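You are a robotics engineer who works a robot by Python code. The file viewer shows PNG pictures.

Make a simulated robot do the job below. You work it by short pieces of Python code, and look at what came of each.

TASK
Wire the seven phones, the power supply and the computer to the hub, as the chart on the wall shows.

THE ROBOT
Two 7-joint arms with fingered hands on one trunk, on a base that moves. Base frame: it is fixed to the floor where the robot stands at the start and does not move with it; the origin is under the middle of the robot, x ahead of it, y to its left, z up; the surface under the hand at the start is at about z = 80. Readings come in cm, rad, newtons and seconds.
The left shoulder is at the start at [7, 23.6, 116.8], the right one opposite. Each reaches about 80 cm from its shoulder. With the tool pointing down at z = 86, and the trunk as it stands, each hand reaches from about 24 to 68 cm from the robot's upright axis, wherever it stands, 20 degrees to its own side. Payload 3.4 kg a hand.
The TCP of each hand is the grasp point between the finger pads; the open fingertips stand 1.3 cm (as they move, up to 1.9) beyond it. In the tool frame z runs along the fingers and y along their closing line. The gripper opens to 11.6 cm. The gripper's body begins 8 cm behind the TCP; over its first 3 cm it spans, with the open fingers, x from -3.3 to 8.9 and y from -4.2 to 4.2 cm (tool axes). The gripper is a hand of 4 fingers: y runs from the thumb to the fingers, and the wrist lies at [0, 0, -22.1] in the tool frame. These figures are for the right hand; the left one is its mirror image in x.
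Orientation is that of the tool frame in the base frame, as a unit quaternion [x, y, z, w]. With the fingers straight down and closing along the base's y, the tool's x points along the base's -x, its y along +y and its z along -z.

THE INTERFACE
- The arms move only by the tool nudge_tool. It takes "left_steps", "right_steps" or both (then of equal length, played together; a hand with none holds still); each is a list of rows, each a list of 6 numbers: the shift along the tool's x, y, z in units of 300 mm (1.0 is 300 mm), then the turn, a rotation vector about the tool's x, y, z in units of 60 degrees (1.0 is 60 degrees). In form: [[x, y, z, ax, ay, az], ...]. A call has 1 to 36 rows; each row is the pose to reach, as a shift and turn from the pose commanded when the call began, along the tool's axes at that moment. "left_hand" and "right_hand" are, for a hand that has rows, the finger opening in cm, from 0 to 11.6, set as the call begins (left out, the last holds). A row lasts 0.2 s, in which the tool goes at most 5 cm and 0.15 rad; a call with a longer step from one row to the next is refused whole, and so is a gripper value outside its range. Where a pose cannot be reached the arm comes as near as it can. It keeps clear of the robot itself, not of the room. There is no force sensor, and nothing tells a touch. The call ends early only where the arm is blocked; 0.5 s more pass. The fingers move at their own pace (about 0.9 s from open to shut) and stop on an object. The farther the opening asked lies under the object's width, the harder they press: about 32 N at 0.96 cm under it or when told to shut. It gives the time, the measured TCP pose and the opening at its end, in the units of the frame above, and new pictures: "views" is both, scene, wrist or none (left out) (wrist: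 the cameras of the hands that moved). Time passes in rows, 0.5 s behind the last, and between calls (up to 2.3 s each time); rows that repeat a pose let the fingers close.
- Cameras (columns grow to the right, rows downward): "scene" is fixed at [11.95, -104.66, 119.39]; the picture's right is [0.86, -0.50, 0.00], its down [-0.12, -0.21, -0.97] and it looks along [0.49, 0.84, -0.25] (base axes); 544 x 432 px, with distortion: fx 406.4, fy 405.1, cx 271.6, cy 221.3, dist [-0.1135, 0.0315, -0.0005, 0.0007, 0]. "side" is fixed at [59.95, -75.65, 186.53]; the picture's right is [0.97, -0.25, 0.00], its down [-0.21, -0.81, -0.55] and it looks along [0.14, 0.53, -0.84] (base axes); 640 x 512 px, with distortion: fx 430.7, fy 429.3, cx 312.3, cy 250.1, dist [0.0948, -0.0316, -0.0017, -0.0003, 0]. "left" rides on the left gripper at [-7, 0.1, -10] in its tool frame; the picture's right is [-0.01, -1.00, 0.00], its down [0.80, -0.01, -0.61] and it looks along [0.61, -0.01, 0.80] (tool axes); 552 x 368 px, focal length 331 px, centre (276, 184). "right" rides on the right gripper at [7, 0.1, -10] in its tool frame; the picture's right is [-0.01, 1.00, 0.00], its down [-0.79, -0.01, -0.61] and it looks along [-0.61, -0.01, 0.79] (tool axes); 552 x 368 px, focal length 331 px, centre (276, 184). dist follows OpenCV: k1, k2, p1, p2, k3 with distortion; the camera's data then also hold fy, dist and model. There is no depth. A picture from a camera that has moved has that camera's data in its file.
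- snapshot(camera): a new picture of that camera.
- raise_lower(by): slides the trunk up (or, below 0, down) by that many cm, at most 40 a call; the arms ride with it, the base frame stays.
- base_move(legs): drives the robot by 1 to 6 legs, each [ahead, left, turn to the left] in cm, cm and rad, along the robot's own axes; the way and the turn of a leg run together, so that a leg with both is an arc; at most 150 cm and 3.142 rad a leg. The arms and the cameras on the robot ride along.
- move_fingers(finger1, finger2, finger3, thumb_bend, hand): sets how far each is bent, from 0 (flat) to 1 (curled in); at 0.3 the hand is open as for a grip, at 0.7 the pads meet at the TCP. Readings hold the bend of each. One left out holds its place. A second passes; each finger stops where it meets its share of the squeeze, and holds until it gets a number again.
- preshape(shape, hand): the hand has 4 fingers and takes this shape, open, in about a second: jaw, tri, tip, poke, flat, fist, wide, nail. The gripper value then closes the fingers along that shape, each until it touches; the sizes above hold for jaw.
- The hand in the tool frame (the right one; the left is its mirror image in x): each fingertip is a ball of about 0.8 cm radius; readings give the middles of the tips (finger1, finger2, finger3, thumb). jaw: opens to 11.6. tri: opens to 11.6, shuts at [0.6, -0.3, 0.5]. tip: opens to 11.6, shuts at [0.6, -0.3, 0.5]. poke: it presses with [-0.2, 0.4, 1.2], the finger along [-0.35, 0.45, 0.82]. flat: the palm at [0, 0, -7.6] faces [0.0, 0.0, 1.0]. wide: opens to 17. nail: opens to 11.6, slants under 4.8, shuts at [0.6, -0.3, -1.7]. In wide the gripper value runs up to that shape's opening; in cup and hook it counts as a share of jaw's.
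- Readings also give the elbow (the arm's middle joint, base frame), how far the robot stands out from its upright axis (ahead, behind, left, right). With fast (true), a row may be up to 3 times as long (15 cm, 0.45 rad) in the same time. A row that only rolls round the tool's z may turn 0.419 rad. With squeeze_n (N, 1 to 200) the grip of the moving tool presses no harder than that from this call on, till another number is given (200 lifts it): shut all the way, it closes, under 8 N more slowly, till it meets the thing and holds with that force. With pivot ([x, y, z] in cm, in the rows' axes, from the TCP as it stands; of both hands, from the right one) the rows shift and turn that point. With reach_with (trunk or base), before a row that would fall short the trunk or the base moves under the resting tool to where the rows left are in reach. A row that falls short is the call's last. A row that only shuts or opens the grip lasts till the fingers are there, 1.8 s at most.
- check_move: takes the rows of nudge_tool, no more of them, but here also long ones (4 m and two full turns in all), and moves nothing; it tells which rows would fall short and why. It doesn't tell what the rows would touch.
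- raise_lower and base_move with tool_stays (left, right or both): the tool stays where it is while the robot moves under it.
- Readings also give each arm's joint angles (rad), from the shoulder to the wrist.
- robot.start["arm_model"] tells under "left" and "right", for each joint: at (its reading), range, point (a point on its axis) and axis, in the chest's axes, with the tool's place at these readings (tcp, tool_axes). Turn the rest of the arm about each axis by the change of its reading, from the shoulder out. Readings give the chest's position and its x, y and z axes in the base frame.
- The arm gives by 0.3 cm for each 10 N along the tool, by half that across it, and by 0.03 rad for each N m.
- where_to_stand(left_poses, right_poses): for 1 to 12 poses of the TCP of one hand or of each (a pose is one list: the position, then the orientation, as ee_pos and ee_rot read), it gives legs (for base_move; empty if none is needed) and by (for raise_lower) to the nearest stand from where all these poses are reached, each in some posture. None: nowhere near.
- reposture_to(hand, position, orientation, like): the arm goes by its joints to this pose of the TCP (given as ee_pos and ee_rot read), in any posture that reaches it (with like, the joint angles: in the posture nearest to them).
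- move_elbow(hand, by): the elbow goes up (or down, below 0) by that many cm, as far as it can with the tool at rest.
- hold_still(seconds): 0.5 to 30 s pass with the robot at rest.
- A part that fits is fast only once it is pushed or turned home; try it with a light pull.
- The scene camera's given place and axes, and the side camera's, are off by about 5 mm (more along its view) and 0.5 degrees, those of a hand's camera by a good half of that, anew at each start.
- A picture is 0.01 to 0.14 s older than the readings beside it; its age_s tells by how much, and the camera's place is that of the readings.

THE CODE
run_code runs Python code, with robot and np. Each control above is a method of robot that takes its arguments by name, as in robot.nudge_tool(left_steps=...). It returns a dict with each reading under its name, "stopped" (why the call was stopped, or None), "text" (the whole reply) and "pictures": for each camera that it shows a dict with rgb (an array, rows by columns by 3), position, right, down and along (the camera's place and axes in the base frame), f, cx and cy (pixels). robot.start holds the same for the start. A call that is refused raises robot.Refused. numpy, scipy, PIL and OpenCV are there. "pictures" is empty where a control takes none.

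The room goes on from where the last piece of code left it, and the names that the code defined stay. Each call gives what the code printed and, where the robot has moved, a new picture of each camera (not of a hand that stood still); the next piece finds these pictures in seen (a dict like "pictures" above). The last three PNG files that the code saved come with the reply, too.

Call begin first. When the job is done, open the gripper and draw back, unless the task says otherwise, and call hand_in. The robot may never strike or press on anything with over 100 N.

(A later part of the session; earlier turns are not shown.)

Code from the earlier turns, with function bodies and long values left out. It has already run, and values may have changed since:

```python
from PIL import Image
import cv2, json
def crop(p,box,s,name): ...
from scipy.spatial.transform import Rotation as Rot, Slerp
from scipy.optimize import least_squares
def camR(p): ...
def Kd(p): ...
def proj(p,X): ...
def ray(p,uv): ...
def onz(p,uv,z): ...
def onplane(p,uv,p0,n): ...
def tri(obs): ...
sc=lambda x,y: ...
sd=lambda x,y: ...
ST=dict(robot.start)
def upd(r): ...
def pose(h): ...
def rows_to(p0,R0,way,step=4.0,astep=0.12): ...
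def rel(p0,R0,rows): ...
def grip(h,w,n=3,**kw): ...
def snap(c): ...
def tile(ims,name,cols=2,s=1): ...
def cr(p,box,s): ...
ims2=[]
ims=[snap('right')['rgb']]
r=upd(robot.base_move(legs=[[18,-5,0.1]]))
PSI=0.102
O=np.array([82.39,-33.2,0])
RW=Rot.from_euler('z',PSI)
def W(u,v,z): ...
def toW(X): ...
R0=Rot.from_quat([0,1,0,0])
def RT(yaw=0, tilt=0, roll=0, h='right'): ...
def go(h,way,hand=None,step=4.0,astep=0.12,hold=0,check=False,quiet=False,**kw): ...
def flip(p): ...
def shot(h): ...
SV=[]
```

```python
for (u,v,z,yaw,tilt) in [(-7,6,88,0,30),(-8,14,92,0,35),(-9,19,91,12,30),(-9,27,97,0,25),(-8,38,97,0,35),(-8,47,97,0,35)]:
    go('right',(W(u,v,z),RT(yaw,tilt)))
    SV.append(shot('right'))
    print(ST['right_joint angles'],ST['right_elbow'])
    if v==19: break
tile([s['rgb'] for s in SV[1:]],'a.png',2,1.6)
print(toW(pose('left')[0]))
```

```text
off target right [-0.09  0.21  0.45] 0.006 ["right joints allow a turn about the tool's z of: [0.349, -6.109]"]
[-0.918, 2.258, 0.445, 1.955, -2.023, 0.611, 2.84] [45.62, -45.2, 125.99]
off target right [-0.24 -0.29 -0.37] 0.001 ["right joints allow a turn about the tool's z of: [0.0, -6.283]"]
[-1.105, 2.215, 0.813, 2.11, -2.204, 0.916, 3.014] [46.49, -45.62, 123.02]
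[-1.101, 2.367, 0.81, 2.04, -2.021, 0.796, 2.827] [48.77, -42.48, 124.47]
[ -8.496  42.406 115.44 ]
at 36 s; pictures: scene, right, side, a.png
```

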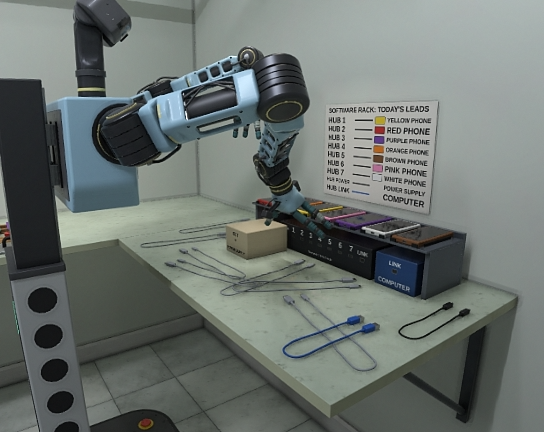

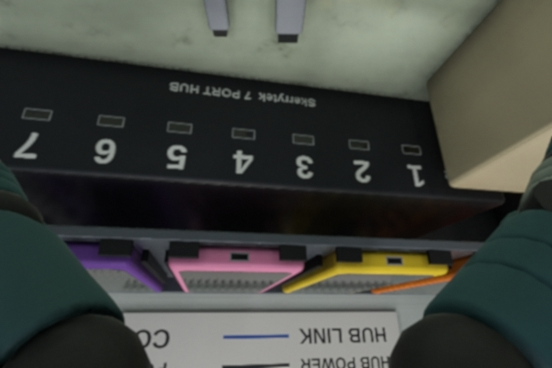

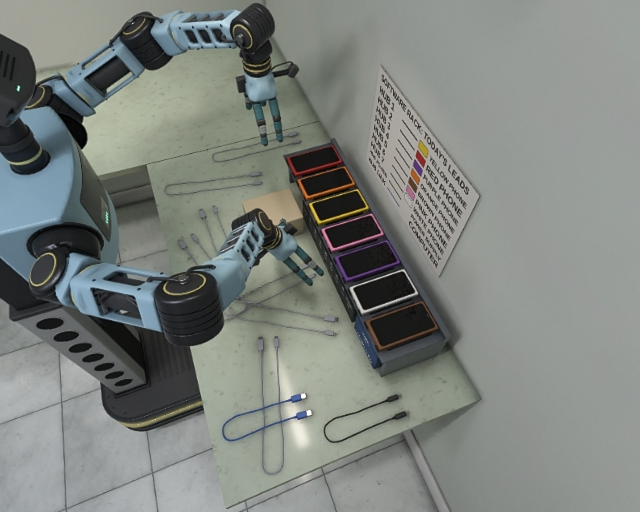

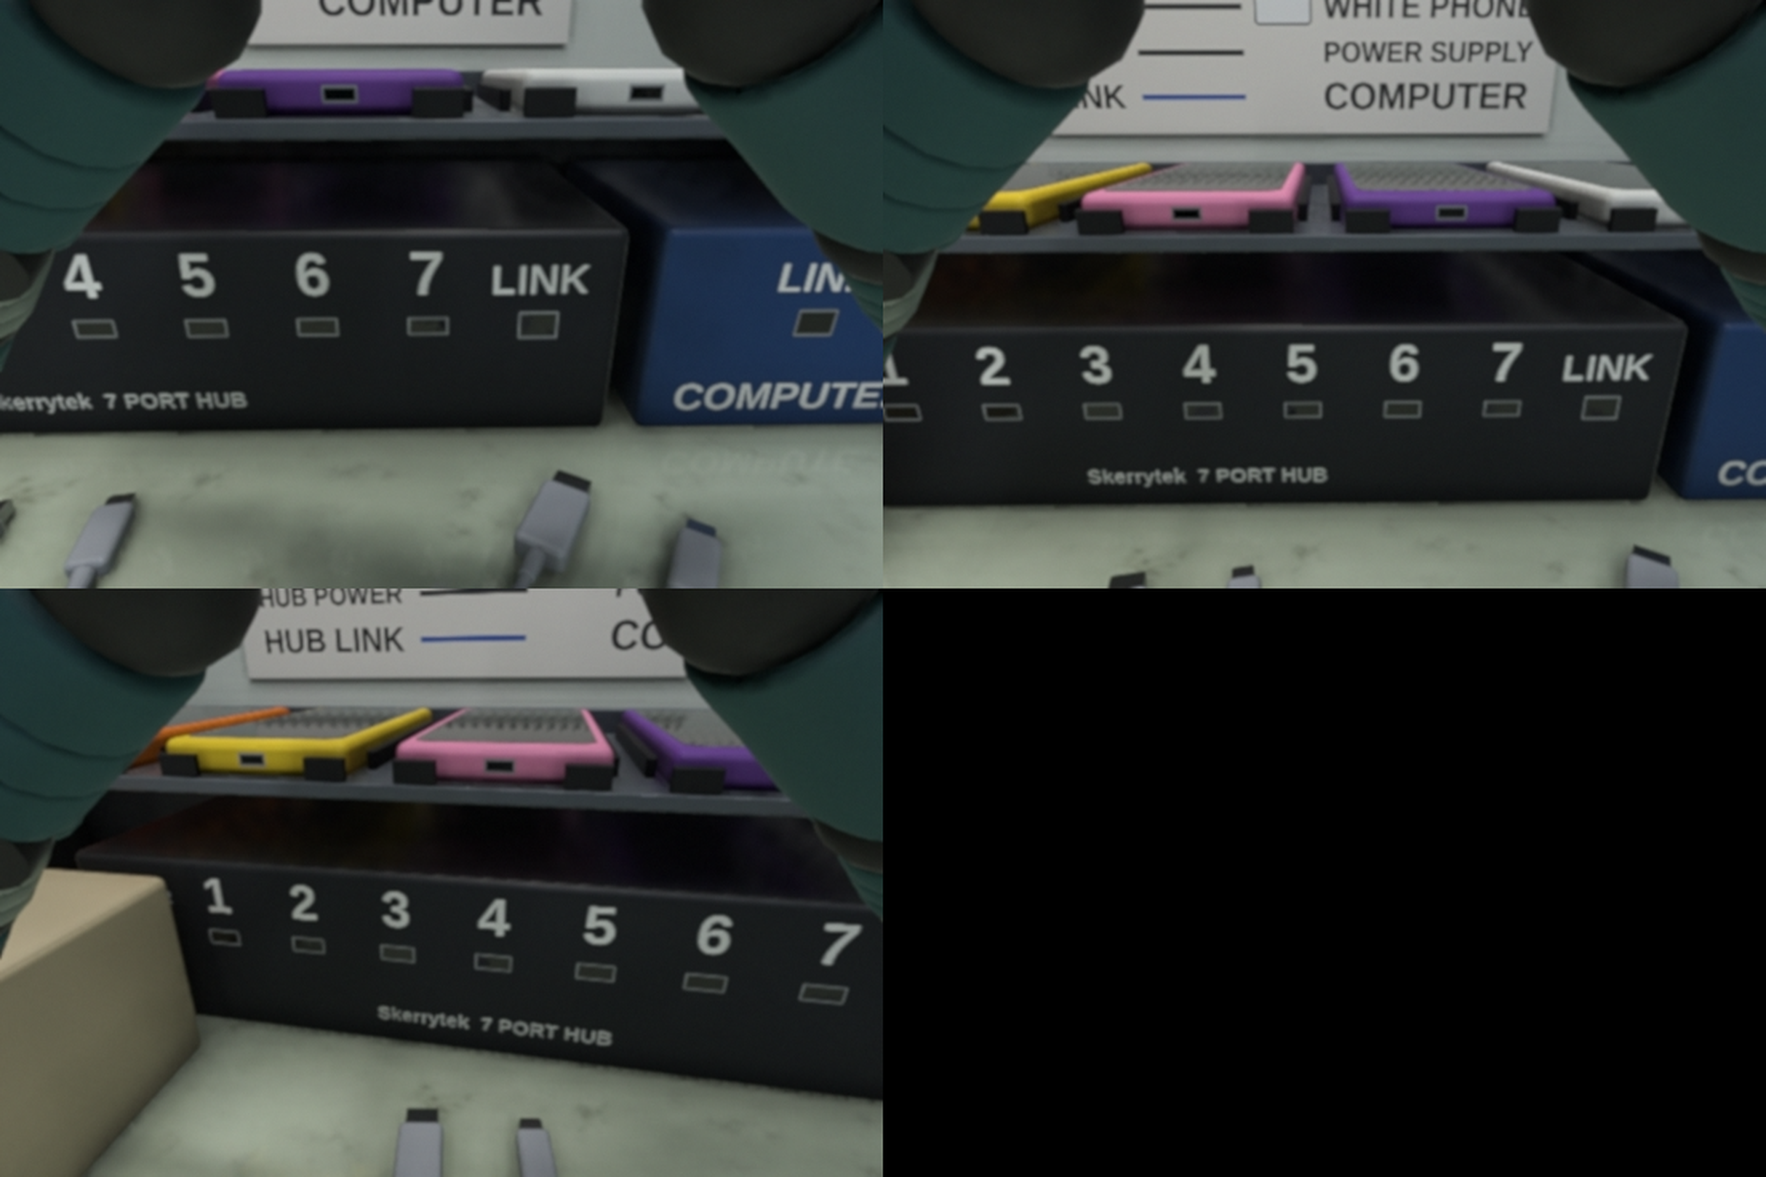

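```python
AM=robot.start['arm_model']
def fk(h,q,full=False):
    m=AM[h];R=np.eye(3);t=np.zeros(3);pts=[]
    for i in range(7):
        a=np.array(m['axis'][i]);a=a/np.linalg.norm(a);c=np.array(m['point'][i])
        pts.append(R@c+t)
        Ri=Rot.from_rotvec(a*(q[i]-m['at'][i])).as_matrix()
        t=R@(c-Ri@c)+t;R=R@Ri
    p=R@np.array(m['tcp'])+t;Rt=R@np.array(m['tool_axes']).T
    C=np.array(ST['chest axes']).T;c0=np.array(ST['chest position'])
    if full: return c0+C@p,Rot.from_matrix(C@Rt),np.array([c0+C@x for x in pts])
    return c0+C@p,Rot.from_matrix(C@Rt)
print(fk('right',ST['right_joint angles'])[0],pose('right')[0],(fk('right',ST['right_joint angles'])[1].inv()*pose('right')[1]).magnitude())
def ik(h,p,R,q0,w=0.3):
    rg=np.array(AM[h]['range']);mid=rg.mean(1);half=(rg[:,1]-rg[:,0])/2
    def f(q):
        pp,RR=fk(h,q)
        return np.r_[(pp-p)*3,(RR.inv()*R).as_rotvec()*100,w*((q-mid)/half)**3*3]
    s=least_squares(f,np.clip(q0,rg[:,0]+.01,rg[:,1]-.01),bounds=(rg[:,0],rg[:,1]))
    pp,RR,pts=fk(h,s.x,True)
    return s.x,np.linalg.norm(pp-p),pts[3]
rng=np.random.default_rng(0)
def iks(h,p,R,n=14):
    rg=np.array(AM[h]['range']);out=[]
    for i in range(n):
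        q,e,el=ik(h,p,R,rng.uniform(rg[:,0],rg[:,1]))
        if e<0.2 and not any(np.abs(q-o[0]).max()<0.3 for o in out): out.append((q,el))
    for q,el in out: print(h,q.round(2),'elbow',toW(el).round(0))
    return out
for v in [-7,15]:
  for tilt in [0,20]:
    print(v,tilt);iks('right',W(-4,v,85),RT(0,tilt))
print('left');iks('left',W(-8,42,97),RT(0,35,h='left'))
```

```text
[ 71.535 -14.929  91.236] [ 71.73 -15.13  90.88] 0.0031226554466328633
-7 0
right [ 1.37  0.84 -1.57  0.91 -1.58  1.37  1.64] elbow [-34.  -6. 113.]
right [ 1.29  0.83 -1.41  0.9   1.45 -1.42 -1.5 ] elbow [-34.  -6. 112.]
right [ 1.48 -0.11  1.8   0.9   1.49  1.33  0.77] elbow [-27.  12. 114.]
-7 20
right [ 0.98  1.12 -1.12  1.4   1.25 -1.11 -1.3 ] elbow [-41. -11. 110.]
right [ 1.13  1.14 -1.33  1.4  -1.82  1.05  1.86] elbow [-41. -12. 112.]
right [ 1.74 -0.2   2.17  1.4   1.66  0.92  0.28] elbow [-27.  15. 120.]
right [-1.07  2.29  0.35  1.4  -1.06  0.54  1.77] elbow [-36.  -8. 124.]
15 0
right [ 1.43  0.57 -1.67  1.19 -1.62  1.37  2.2 ] elbow [-30.  -0. 113.]
right [ 1.36  0.57 -1.55  1.19  1.44 -1.42 -0.94] elbow [-30.  -0. 112.]
right [ 0.81 -0.35  0.41  1.18  2.59  1.85  1.34] elbow [-33.  20. 101.]
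15 20
right [ 0.46 -0.27  0.15  1.62  2.85  1.69  1.41] elbow [-40.  19.  95.]
right [ 1.18  0.78 -1.4   1.62  1.02 -1.25 -0.69] elbow [-34.  -5. 109.]
right [ 1.19  0.78 -1.41  1.62 -2.12  1.24  2.46] elbow [-34.  -5. 110.]
left
left [ 1.61  0.55 -1.67  1.93  0.96 -1.39 -0.11] elbow [-29.  71. 118.]
left [ 0.41 -0.29 -0.39  1.93  2.79  1.83  1.82] elbow [-41.  50.  94.]
left [ 1.3   0.53 -1.35  1.93 -2.36  1.57  2.88] elbow [-30.  71. 111.]
at 36 s; pictures: none, as the robot has not moved
```

```python
go('right',(W(-20,2,108),RT(0,15)))
def repost(h,p,R,like):
    r=upd(robot.reposture_to(hand=h,position=list(map(float,p)),orientation=list(map(float,R.as_quat())),like=list(map(float,like))))
    print(h,ST[h+'_joint angles'],toW(ST[h+'_elbow']),toW(pose(h)[0]));return r
q,e,el=ik('right',W(-22,0,110),RT(0,15),np.array([1.3,.8,-1.4,1.1,1.4,-1.4,-1.2]));print(q,e)
repost('right',W(-22,0,110),RT(0,15),q)
go('left',(W(-22,52,115),pose('left')[1]))
q,e,el=ik('left',W(-22,55,112),RT(0,15,h='left'),np.array([1.6,.55,-1.67,1.9,.96,-1.39,-.11]));print(q,e)
repost('left',W(-22,55,112),RT(0,15,h='left'),q)
upd(robot.preshape(shape='wide',hand='left'))
```

```text
off target right [0.45 0.23 0.19] 0.005 ["right joints allow a turn about the tool's z of: [0.698, -5.236]"]
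[ 1.575  1.544 -1.073  2.167  1.701 -1.773 -0.935] 0.0023783297879586053
right [1.194, 1.543, -0.675, 2.175, 1.703, -1.785, -0.934] [-50.841 -15.484 118.28 ] [-22.108  -0.029 110.07 ]
off target left [-0.26  0.09  0.15] 0.0 ["left joints allow a turn about the tool's z of: [2.618, -3.84]"]
[ 2.152  1.05  -1.601  2.196  1.846 -1.677 -0.415] 0.002329440882388668
left [2.063, 1.059, -1.504, 2.21, 1.824, -1.716, -0.401] [-40.407  81.84  124.83 ] [-22.033  55.009 112.01 ]
at 50 s; pictures: scene, right, left, side
```

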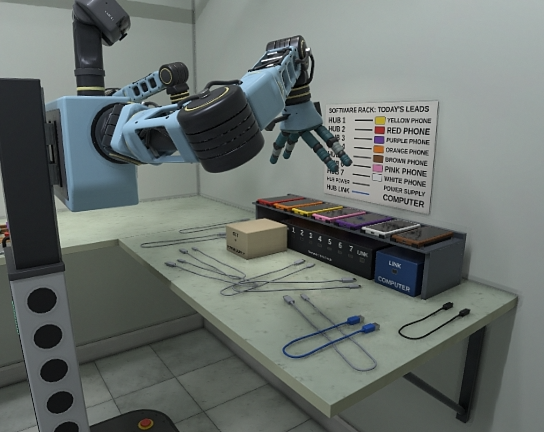

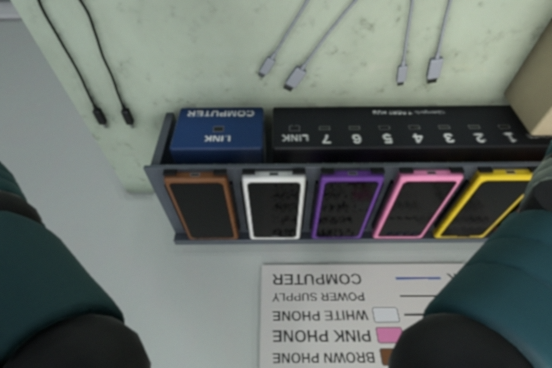

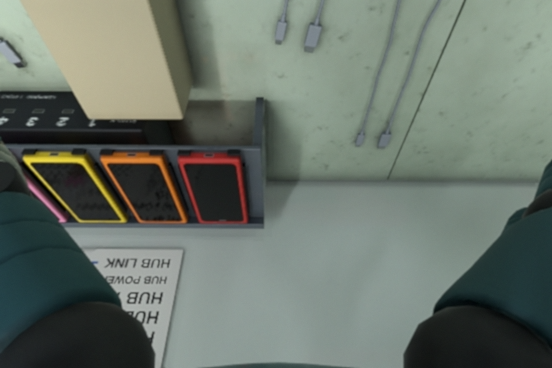

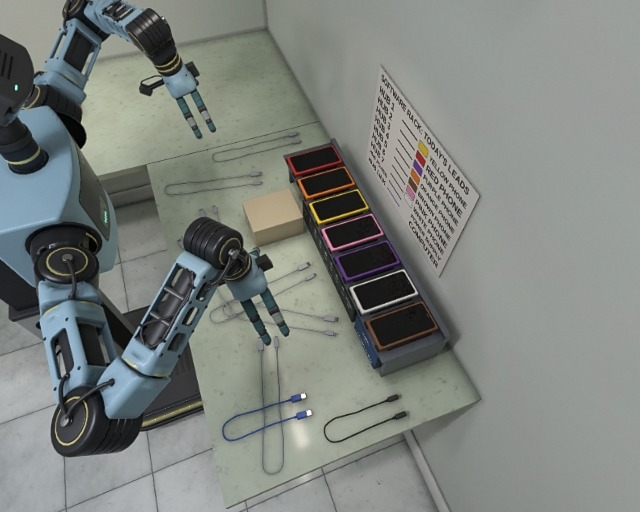

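```python
SV.append(shot('right'))
SL=[shot('left')]
for (u,v,z,yaw,tilt) in [(-8,46,96,0,30),(-8,36,96,0,30),(-7,38,95,-35,15),(-22,37,95,0,10),(-24,37,88,0,15)]:
    go('left',(W(u,v,z),RT(yaw,tilt,h='left')),hold=1)
    SL.append(shot('left'))
    print(ST['left_joint angles'],toW(ST['left_elbow']))
tile([s['rgb'] for s in SL],'a.png',2,1.6)
```

```text
[1.737, 0.665, -1.812, 1.951, 1.117, -1.267, -0.18] [-31.135  73.824 120.26 ]
[1.703, 0.309, -1.772, 1.724, 1.138, -1.33, -0.065] [-27.406  64.687 120.23 ]
[1.637, 0.41, -1.679, 1.522, 1.508, -1.253, -1.052] [-28.172  67.027 118.22 ]
[1.744, 0.396, -1.719, 2.019, 1.501, -1.44, 0.051] [-28.137  67.074 121.17 ]
off target left [0.3  0.24 0.35] 0.003 ["left joints allow a turn about the tool's z of: [3.316, -3.316]"]
[1.67, 0.361, -1.892, 2.107, 1.236, -1.332, 0.243] [-27.543  66.289 118.55 ]
at 58 s; pictures: scene, left, side, a.png
```

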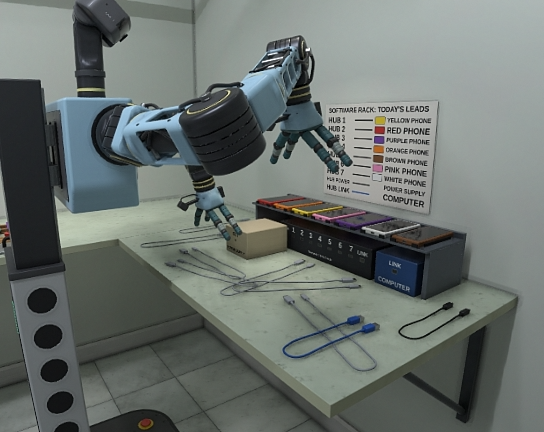

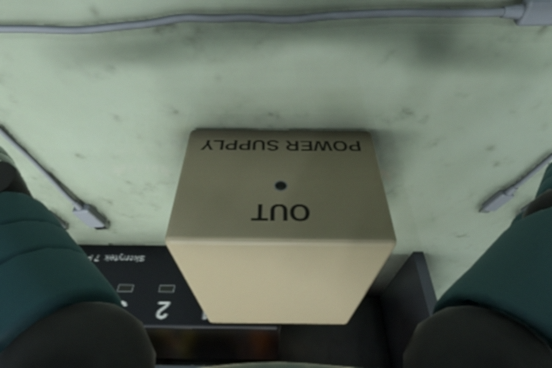

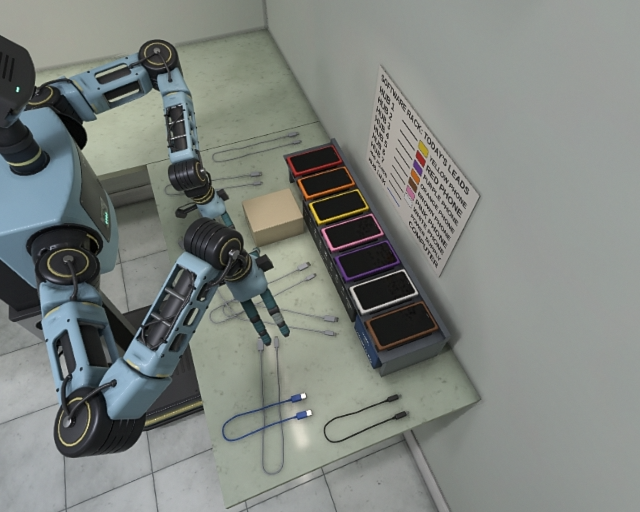

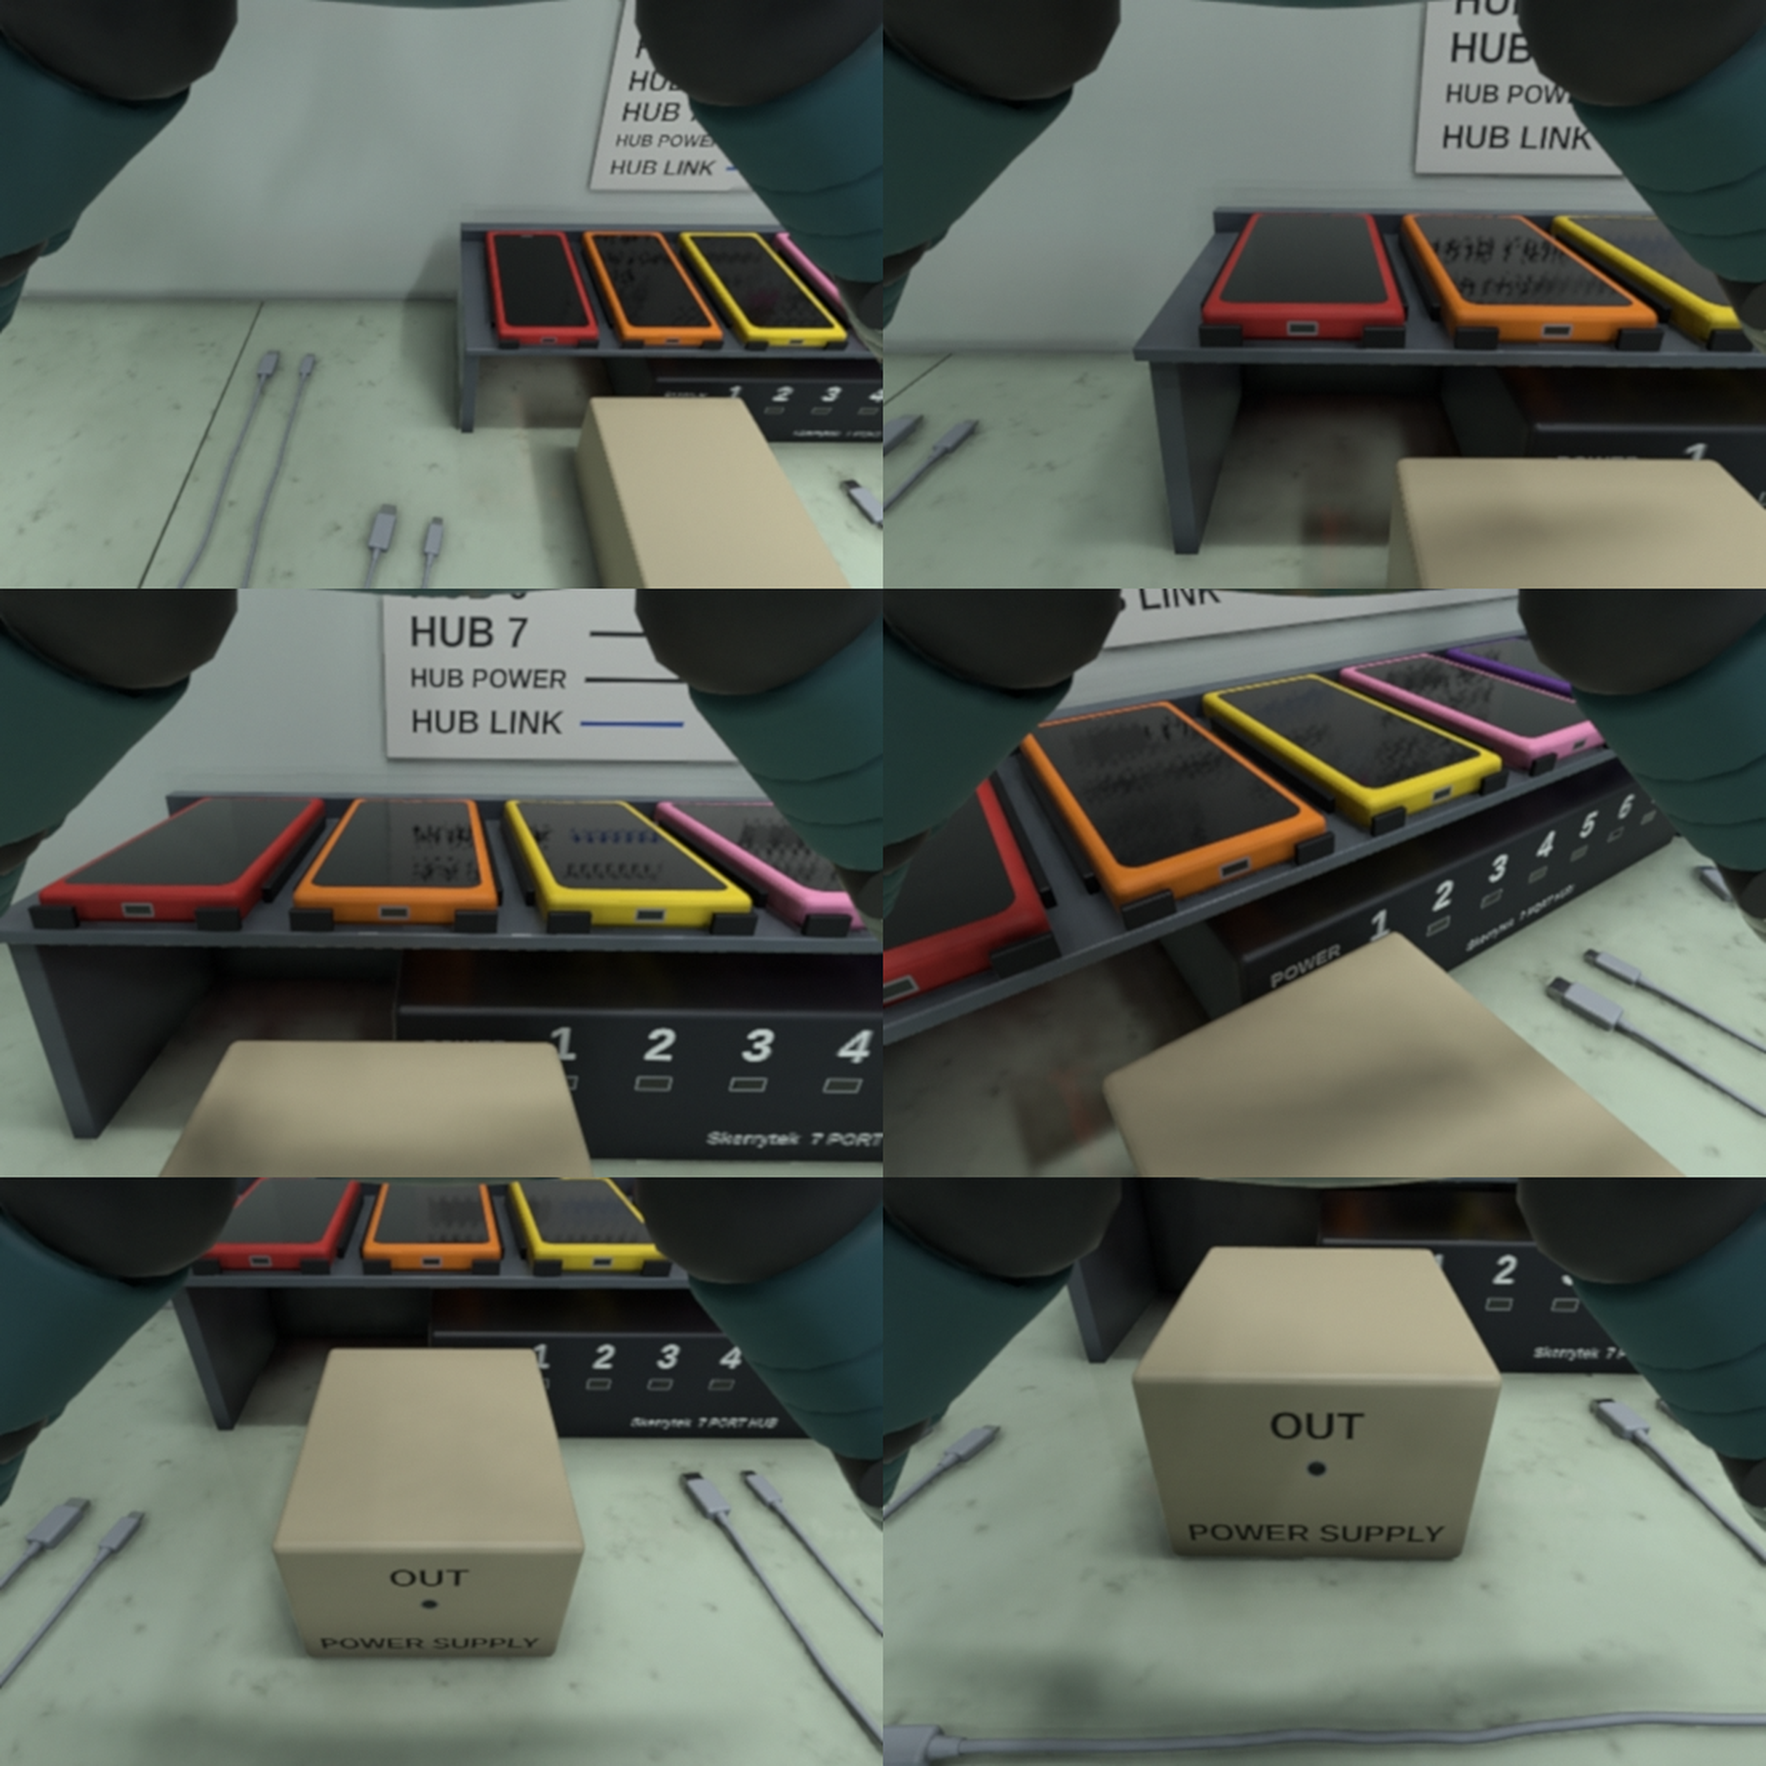

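```python
def t16(x,y): return ((x%883+.5)/1.6-.5,(y%588.5+.5)/1.6-.5)
t25=lambda x,y:((x+.5)/2.5-.5,(y+.5)/2.5-.5)
G={}
G['HL']=tri([(SV[0],t25(390,655)),(SV[1],t16(538,325)),(SV[2],t16(1601,408))])
G['H7']=tri([(SV[0],t25(233,657)),(SV[1],t16(427,326)),(SV[2],t16(1502,409)),(SV[3],t16(823,994))])
G['H4']=tri([(SV[1],t16(94,329)),(SV[2],t16(1202,410)),(SV[3],t16(493,962))])
G['H2']=tri([(SV[2],t16(1001,411)),(SV[3],t16(308,945))])
G['H2l']=tri([(SL[2],t16(654,1084)),(SL[3],t16(1438,926)),(SL[4],t16(598,1384)),(SL[5],t16(1498,1304))])
G['CL']=tri([(SV[0],t25(791,653)),(SV[1],t16(815,323))])
G['white']=tri([(SV[0],t25(474,346)),(SV[1],t16(646,92))])
G['purple']=tri([(SV[2],t16(1451,212)),(SV[1],t16(339,93))])
G['pink']=tri([(SV[2],t16(1186,213)),(SV[3],t16(499,766))])
G['yellow']=tri([(SL[2],t16(650,915)),(SL[3],t16(1441,793)),(SL[4],t16(602,1262))])
G['orange']=tri([(SL[1],t16(1556,329)),(SL[2],t16(395,912)),(SL[3],t16(1236,867)),(SL[4],t16(430,1261))])
G['red']=tri([(SL[1],t16(1302,328)),(SL[2],t16(137,910)),(SL[4],t16(259,1260))])
G['OUT']=tri([(SL[4],t16(429,1604)),(SL[5],t16(1316,1468))])
G['psu_ftl']=tri([(SL[4],t16(274,1549)),(SL[5],t16(1133,1380))])
G['psu_ftr']=tri([(SL[4],t16(584,1549)),(SL[5],t16(1501,1381))])
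G['psu_btl']=tri([(SL[4],t16(328,1349)),(SL[5],t16(1211,1247)),(SL[2],t16(231,1041))])
G['psu_btr']=tri([(SL[4],t16(534,1350)),(SL[5],t16(1431,1249)),(SL[2],t16(557,1043))])
G['shelf_l']=tri([(SL[1],t16(1134,349)),(SL[0],t16(462,349))])
G['leg_l']=tri([(SL[1],t16(1199,553)),(SL[2],t16(97,1137)),(SL[4],t16(233,1428))])
for k,v in G.items(): print(k,toW(v[0]),v[1])
```

```text
HL [-0.826  2.6   84.891] [array([-0.2,  0.4]), array([0.4, 0.7]), array([-0.3, -1.1])]
H7 [-0.868  6.597 84.902] [array([-0.8,  0.1]), array([1.3, 0.9]), array([ 0.1, -1.2]), array([-1. ,  0.1])]
H4 [-1.06  18.574 85.024] [array([-0.4,  0.4]), array([ 1., -1.]), array([-0.7,  0.6])]
H2 [-1.632 26.201 85.339] [array([ 0.3, -0.8]), array([-0.2,  0.7])]
H2l [-1.195 26.746 84.343] [array([ 0.8, -0.5]), array([0.5, 0.1]), array([-0.8, -0.6]), array([-0.1,  0.9])]
CL [-0.764 -7.591 84.886] [array([-0. , -0.1]), array([0. , 0.1])]
white [-0.79  -0.199 92.823] [array([-0.2, -0.7]), array([0.1, 0.9])]
purple [-0.982  9.235 92.839] [array([ 0.3, -0.8]), array([-0.2,  1. ])]
pink [-1.602 18.493 92.925] [array([ 0.1, -0.7]), array([-0.1,  0.7])]
yellow [-1.01  28.016 92.284] [array([1.8, 0. ]), array([-0.6,  0.9]), array([-0.6, -0.6])]
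orange [-1.328 37.626 92.499] [array([-1.5, -0.1]), array([ 1.1, -0.1]), array([1.4, 1.2]), array([-0.4, -0.9])]
red [-1.777 46.982 92.69 ] [array([ 0.4, -0.2]), array([0.7, 0.5]), array([-0.7, -0.3])]
OUT [-18.427  37.454  84.825] [array([-0.2,  0. ]), array([0.2, 0. ])]
psu_ftl [-18.169  43.247  88.077] [array([-0.2,  0.1]), array([0.3, 0. ])]
psu_ftr [-18.218  31.608  88.163] [array([-0.4, -0. ]), array([0.5, 0.1])]
psu_btl [-3.61  43.485 88.307] [array([ 0.2, -0.5]), array([-1.1, -0.2]), array([1.4, 1. ])]
psu_btr [-3.356 31.639 88.139] [array([-0.6, -1. ]), array([-0.2,  0.6]), array([1.2, 1. ])]
shelf_l [-1.583 53.523 91.466] [array([-2.1,  2.6]), array([ 0.9, -1.3])]
leg_l [-0.878 52.021 80.41 ] [array([ 0.4, -0.3]), array([1. , 0.8]), array([-0.9, -0.3])]
at 58 s; pictures: none, as the robot has not moved
```

```python
go('left',[(W(-26,42,100),RT(0,15,h='left')),(W(-26,55,108),RT(0,10,h='left'))])
CAL=[]
CAMR=np.array([7,0.1,-10.]);ALR=np.array([-0.607,-0.005,0.795])
def lookat(h,X,dist,R):
    c=CAMR*([1,1,1] if h=='right' else [-1,1,1]);a=ALR*([1,1,1] if h=='right' else [-1,1,1])
    return np.array(X)-R.apply(c+a*dist)
tgt=W(-9,2,80)
for (yaw,tilt,roll,d) in [(0,0,0,19),(0,-20,0,19),(40,0,0,20),(70,-5,0,21),(-35,0,0,20),(0,15,15,24),(0,0,-15,24)]:
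    R=RT(yaw,tilt,roll);p=lookat('right',tgt,d,R)
    tips=p+R.apply([[x,y,-1.3] for x in(-2,2) for y in (-10.3,10.3)])
    print(toW(p),toW(tips)[:,0].max(),tips[:,2].min())
```

```text
off target left [-0.13 -0.4  -0.6 ] 0.005 ["left joints allow a turn about the tool's z of: [2.618, -3.316]"]
[-13.533   1.995  85.105] -11.533 86.40499999999999
[-11.514   1.995  86.348] -9.189602390449796 86.88506825917764
[-12.937  -1.304  85.9  ] -4.784667171622239 87.19999999999999
[-10.763  -2.83   87.17 ] -0.3642141514682961 88.29114917931898
[-13.21    4.948  85.9  ] -5.664300124651663 87.19999999999999
[-18.66    0.256  86.585] -17.064816688941697 84.63201206198731
[-16.568   4.369  88.765] -14.568000000000012 87.35529753142251
at 60 s; pictures: scene, left, side
```

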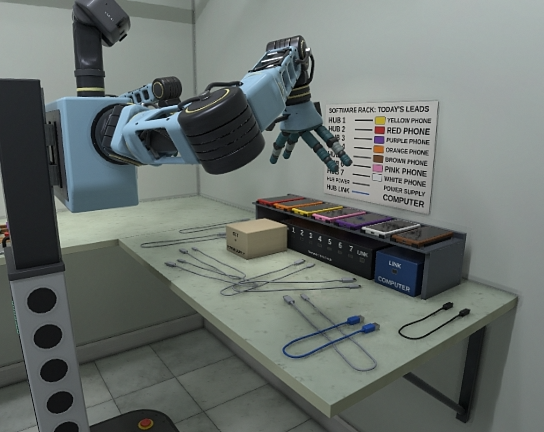

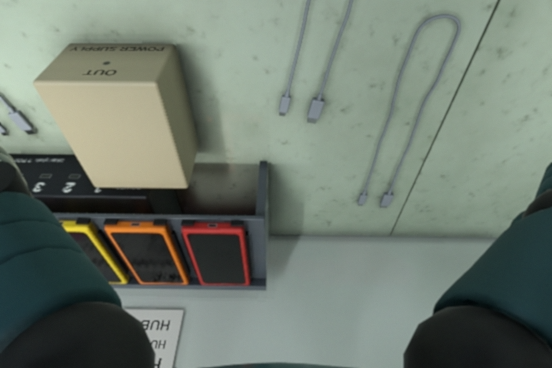

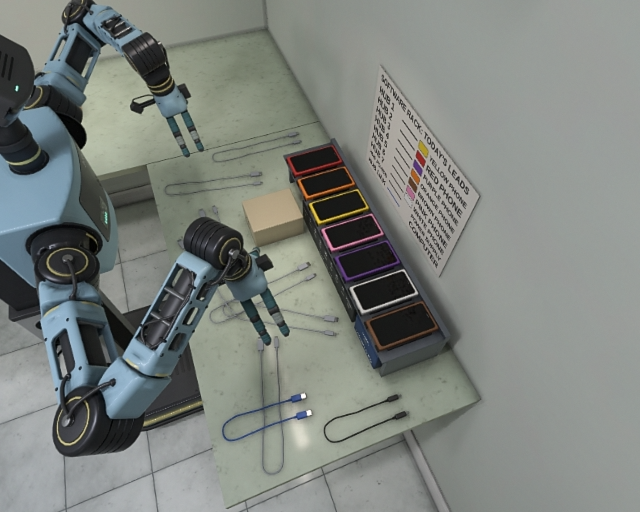

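```python
tgt=W(-10,2,80)
for (yaw,tilt,roll,d,t) in [(0,0,0,19,tgt),(0,-15,0,19,tgt),(35,0,0,20,tgt),(65,-5,0,21,W(-14,4,80)),(-35,0,0,20,tgt),(0,15,15,24,tgt),(0,5,-15,24,tgt),(0,25,0,16,W(-3,5,83))]:
    R=RT(yaw,tilt,roll);p=lookat('right',t,d,R)
    go('right',(p,R),hold=3)
    CAL.append(shot('right'))
print(ST['right_joint angles'])
tile([s['rgb'] for s in CAL],'a.png',3,1.1)
tile([cr(CAL[1],(176,84,376,284),5)],'b.png',1)
```

```text
off target right [-0.31  0.05 -0.04] 0.006 ["right joints allow a turn about the tool's z of: [4.014, -1.92]"]
off target right [ 0.35 -0.18  0.12] 0.003 ["right joints allow a turn about the tool's z of: [4.712, -1.222]"]
off target right [-0.13  0.39 -0.09] 0.003 ["right joints allow a turn about the tool's z of: [5.236, -0.873]"]
off target right [ 0.09 -0.42 -0.04] 0.005 ["right joints allow a turn about the tool's z of: [4.887, -2.269]"]
[0.756, 1.061, -0.955, 1.792, 0.92, -1.182, -0.888]
at 76 s; pictures: scene, right, side, a.png, b.png
```

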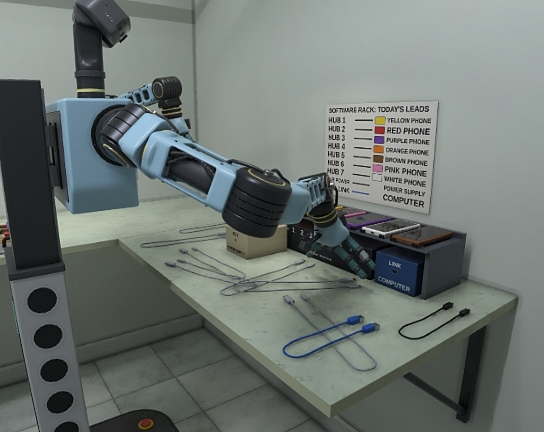

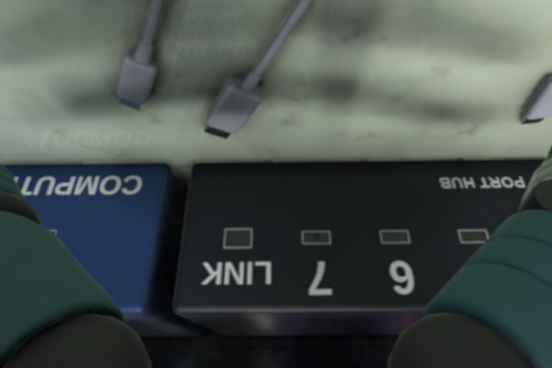

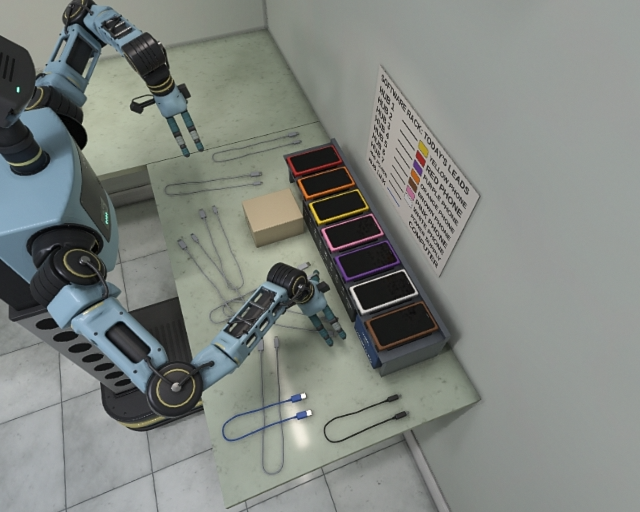

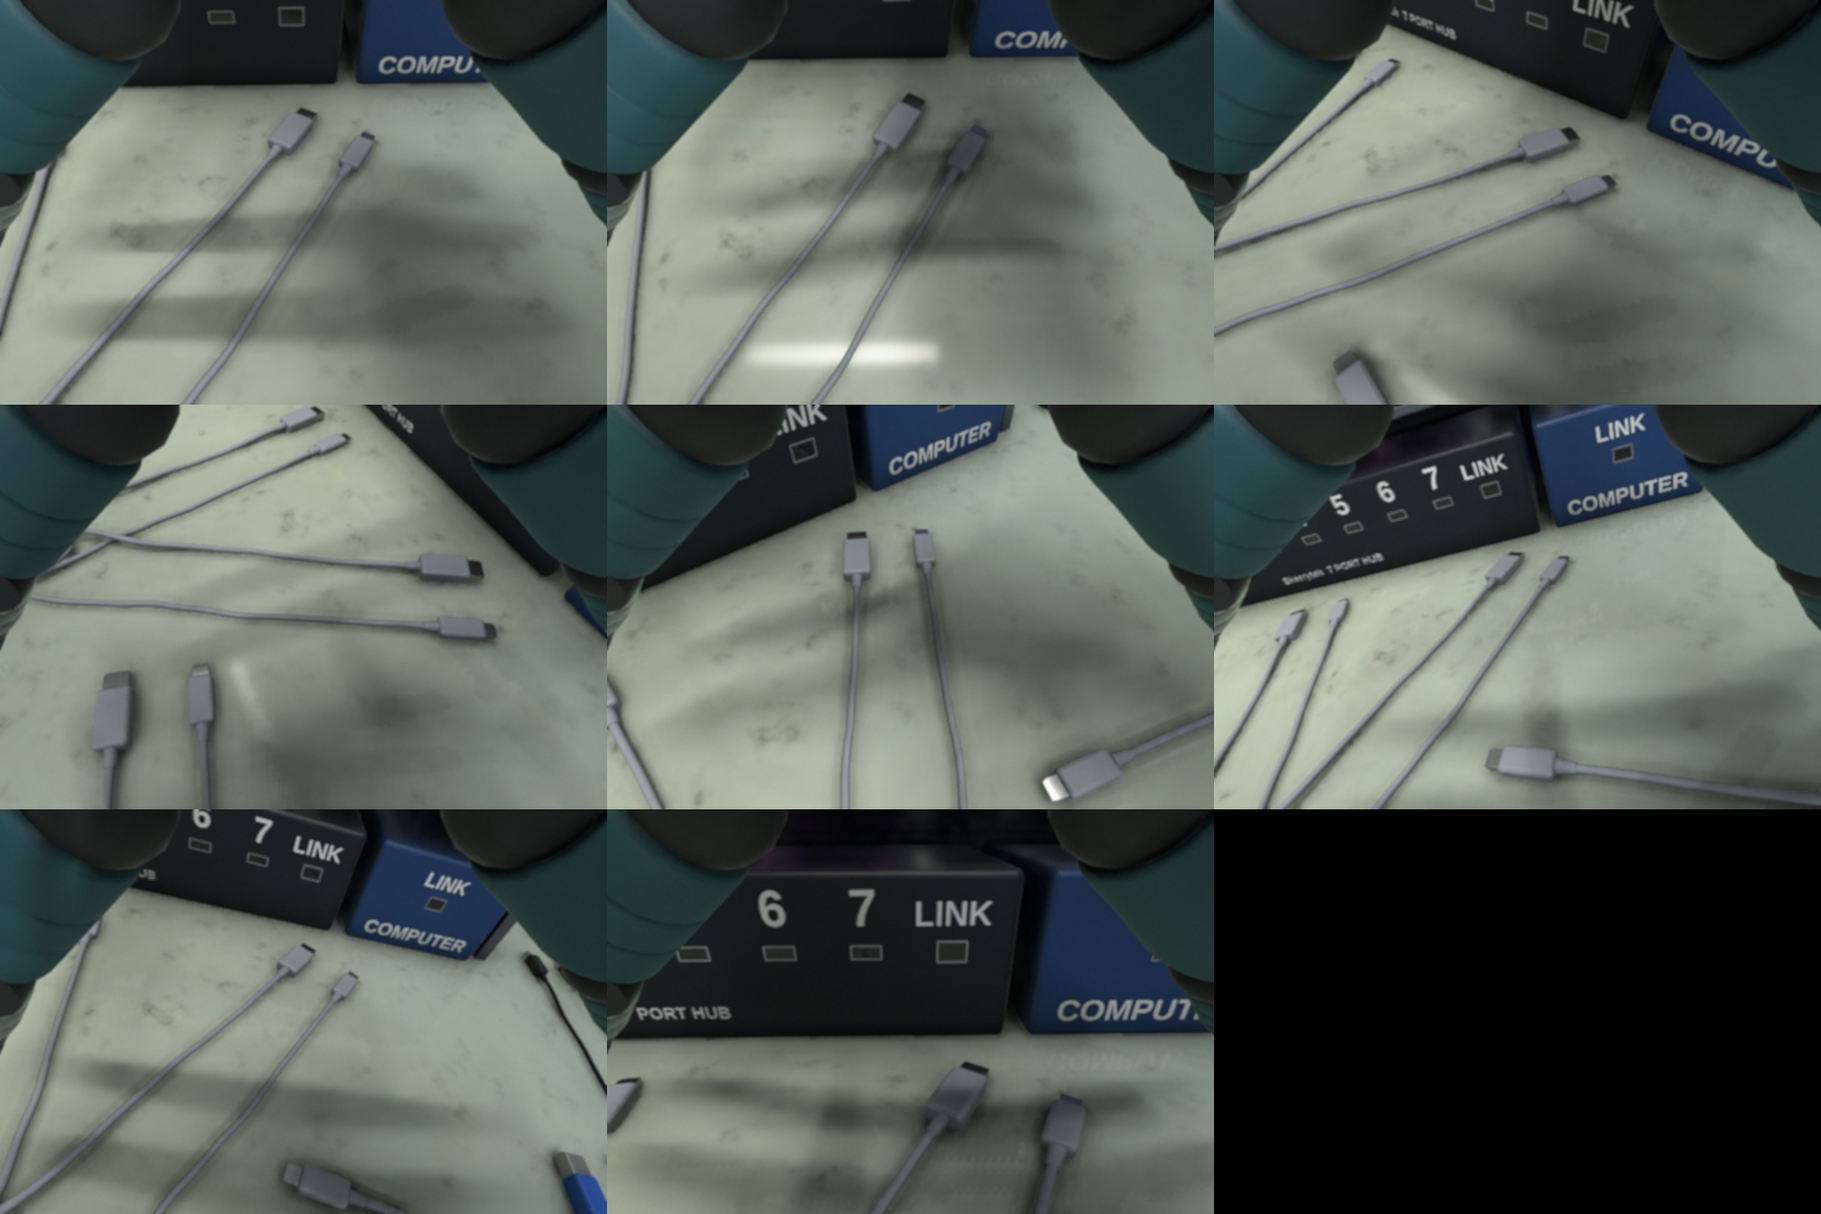

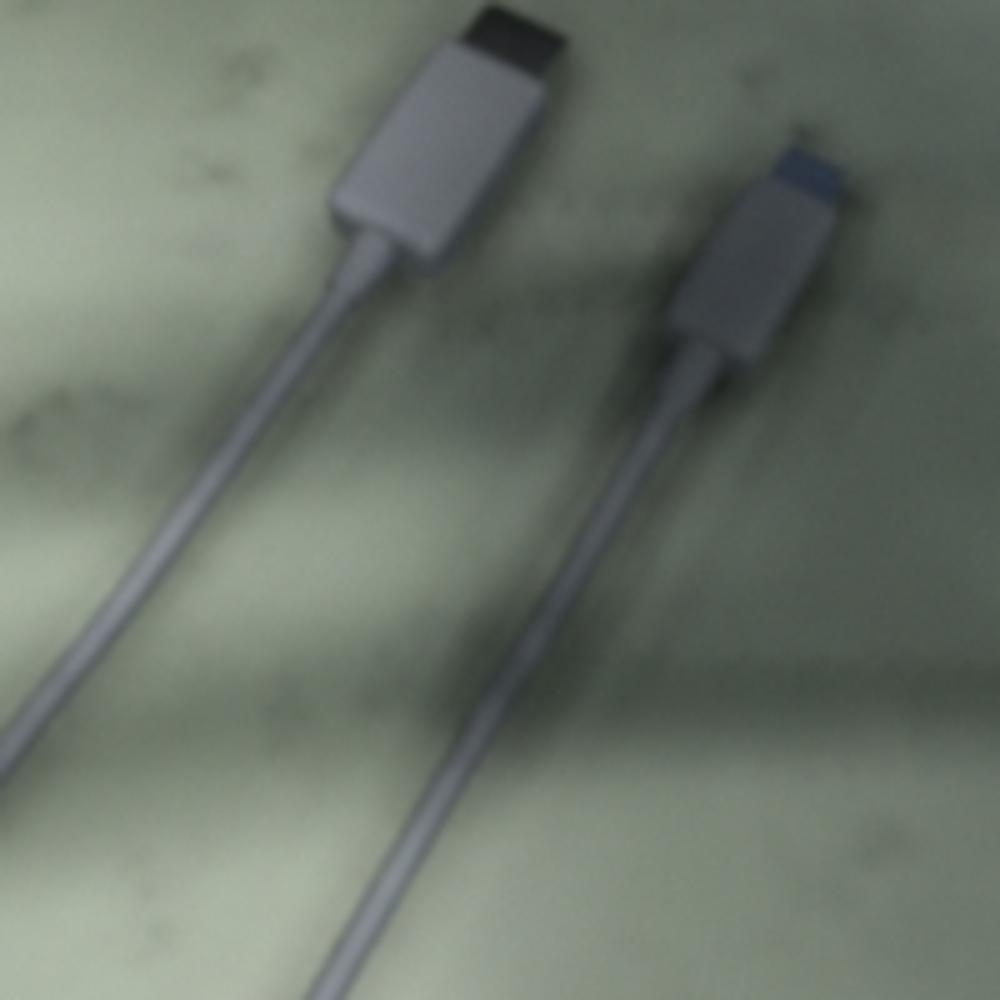

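```python
CALP={'right':np.zeros(6),'left':np.zeros(6)}
def cal(p,x=None,e=None):
    # apply the mount correction (camera axes)
    x=CALP[p['h']] if x is None else x
    if e is not None: x=x+e
    q=dict(p); raw=p.get('raw',None) or {k:np.array(p[k],float) for k in('position','right','down','along')}
    q['raw']=raw
    M=np.array([raw['right'],raw['down'],raw['along']]);u_,s_,vt=np.linalg.svd(M);M=u_@vt
    q['position']=raw['position']+x[:3]@M
    M2=Rot.from_rotvec(x[3:]).as_matrix().T@M
    q['right'],q['down'],q['along']=M2
    return q
def pj(p,X):
    c=(np.asarray(X,float)-p['position'])@camR(p).T
    return c[...,:2]/c[...,2:3]*p['f']+[p['cx'],p['cy']]
def rect(p,C,ex,ey,hw,hh,res,img=None):
    a=np.arange(-int(hw/res),int(hw/res)+1)*res;b=np.arange(-int(hh/res),int(hh/res)+1)*res
    X=C+a[None,:,None]*ex+b[:,None,None]*ey
    uv=(pj(p,X) if 'dist' not in p else proj(p,X.reshape(-1,3)).reshape(X.shape[:2]+(2,))).astype(np.float32)
    img=p['rgb'] if img is None else img
    return cv2.remap(img,uv[...,0],uv[...,1],cv2.INTER_CUBIC,borderValue=0),uv
EU,EV,EZ=RW.apply(np.eye(3))
def gray(p): return cv2.cvtColor(p['rgb'],cv2.COLOR_RGB2GRAY).astype(np.float32)
def peak(m):
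    _,mx,_,(x,y)=cv2.minMaxLoc(m)
    if 0<x<m.shape[1]-1 and 0<y<m.shape[0]-1:
        dx=.5*(m[y,x-1]-m[y,x+1])/(m[y,x-1]-2*m[y,x]+m[y,x+1]-1e-9);dy=.5*(m[y-1,x]-m[y+1,x])/(m[y-1,x]-2*m[y,x]+m[y+1,x]-1e-9)
        return mx,x+dx,y+dy
    return -1,x,y
def dog(a,s1,s2): return cv2.GaussianBlur(a,(0,0),s1)-cv2.GaussianBlur(a,(0,0),s2)
def fingermask(uv):
    x=np.abs(uv[...,0]-275.5);y=uv[...,1]
    return (x>270)|(y<3)|(y>364)|((x>118)&(y<(x-118)*1.0+70))
def track(views,C,ex,ey,hw=0.9,srch=0.7,res=0.04,thr=0.8,log=False):
    pats=[]
    for i,p in enumerate(views):
        if ((C-p['position'])@p['along'])<3: continue
        g=gray(p); g=np.log(g+5) if log else g
        a,uv=rect(p,C,ex,ey,hw+srch+.5,hw+srch+.5,res,g)
        n=int((srch+.5)/res)
        if fingermask(uv[n:-n,n:-n]).any(): continue
        m=int(.5/res);a=dog(a,1.6,6)[m:-m,m:-m]
        area=abs(np.cross(uv[0,-1]-uv[0,0],uv[-1,0]-uv[0,0]))
        pats.append((area,i,a))
    if len(pats)<2: return []
    pats.sort(key=lambda t:-t[0]);n=int(srch/res);ref=pats[0][2][n:-n,n:-n]
    ob=[]
    for ar,i,a in pats:
        s,x,y=peak(cv2.matchTemplate(a,ref,cv2.TM_CCOEFF_NORMED))
        if s>thr: ob.append((i,pj(views[i],C+(x-n)*res*ex+(y-n)*res*ey)))
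    return ob if len(ob)>=2 else []
V=[cal(p) for p in SV+CAL]
TR=[]
for v in list(2.6+4*np.arange(8))+[-7.6]:
    for z in [84.9,86.6]:
        ob=track(V,W(-.9,v,z),-EV,-EZ)
        if ob: TR.append(('hub' if v>0 else 'pc',W(-.9,v,z),ob))
for v in [-10,-7.5,-5]:
    ob=track(V,W(-.9,v,81.5),-EV,-EZ)
    if ob: TR.append(('pc',W(-.9,v,81.5),ob))
print(len(TR),[len(t[2]) for t in TR])
# table speckles
g,uv=rect(V[5],W(-13,4,80.2),-EV,-EU,14,10,.05,np.log(gray(V[5])+5))
d=dog(g,1.6,5);d[fingermask(uv)]=0
pts=cv2.goodFeaturesToTrack(np.clip(d,-.03,.03),200,0.02,18)[:,0]
for x,y in pts:
    if np.abs(d[max(0,int(y)-22):int(y)+22,max(0,int(x)-22):int(x)+22]).max()>0.09: continue
    C=W(-13,4,80.2)-EV*(x*.05-14)-EU*(y*.05-10)
    ob=track(V,C,-EV,-EU,hw=0.8,srch=.8,thr=.75,log=True)
    if len(ob)>=3: TR.append(('tab',C,ob))
print(len(TR),np.bincount([i for t in TR for i,_ in t[2]]))
```

```text
20 [8, 6, 7, 7, 7, 4, 3, 3, 3, 3, 2, 3, 2, 3, 2, 3, 3, 3, 5, 7]
38 [10 15 16 14 19 12 12 12  7 19 25 22 10]
at 76 s; pictures: none, as the robot has not moved
```

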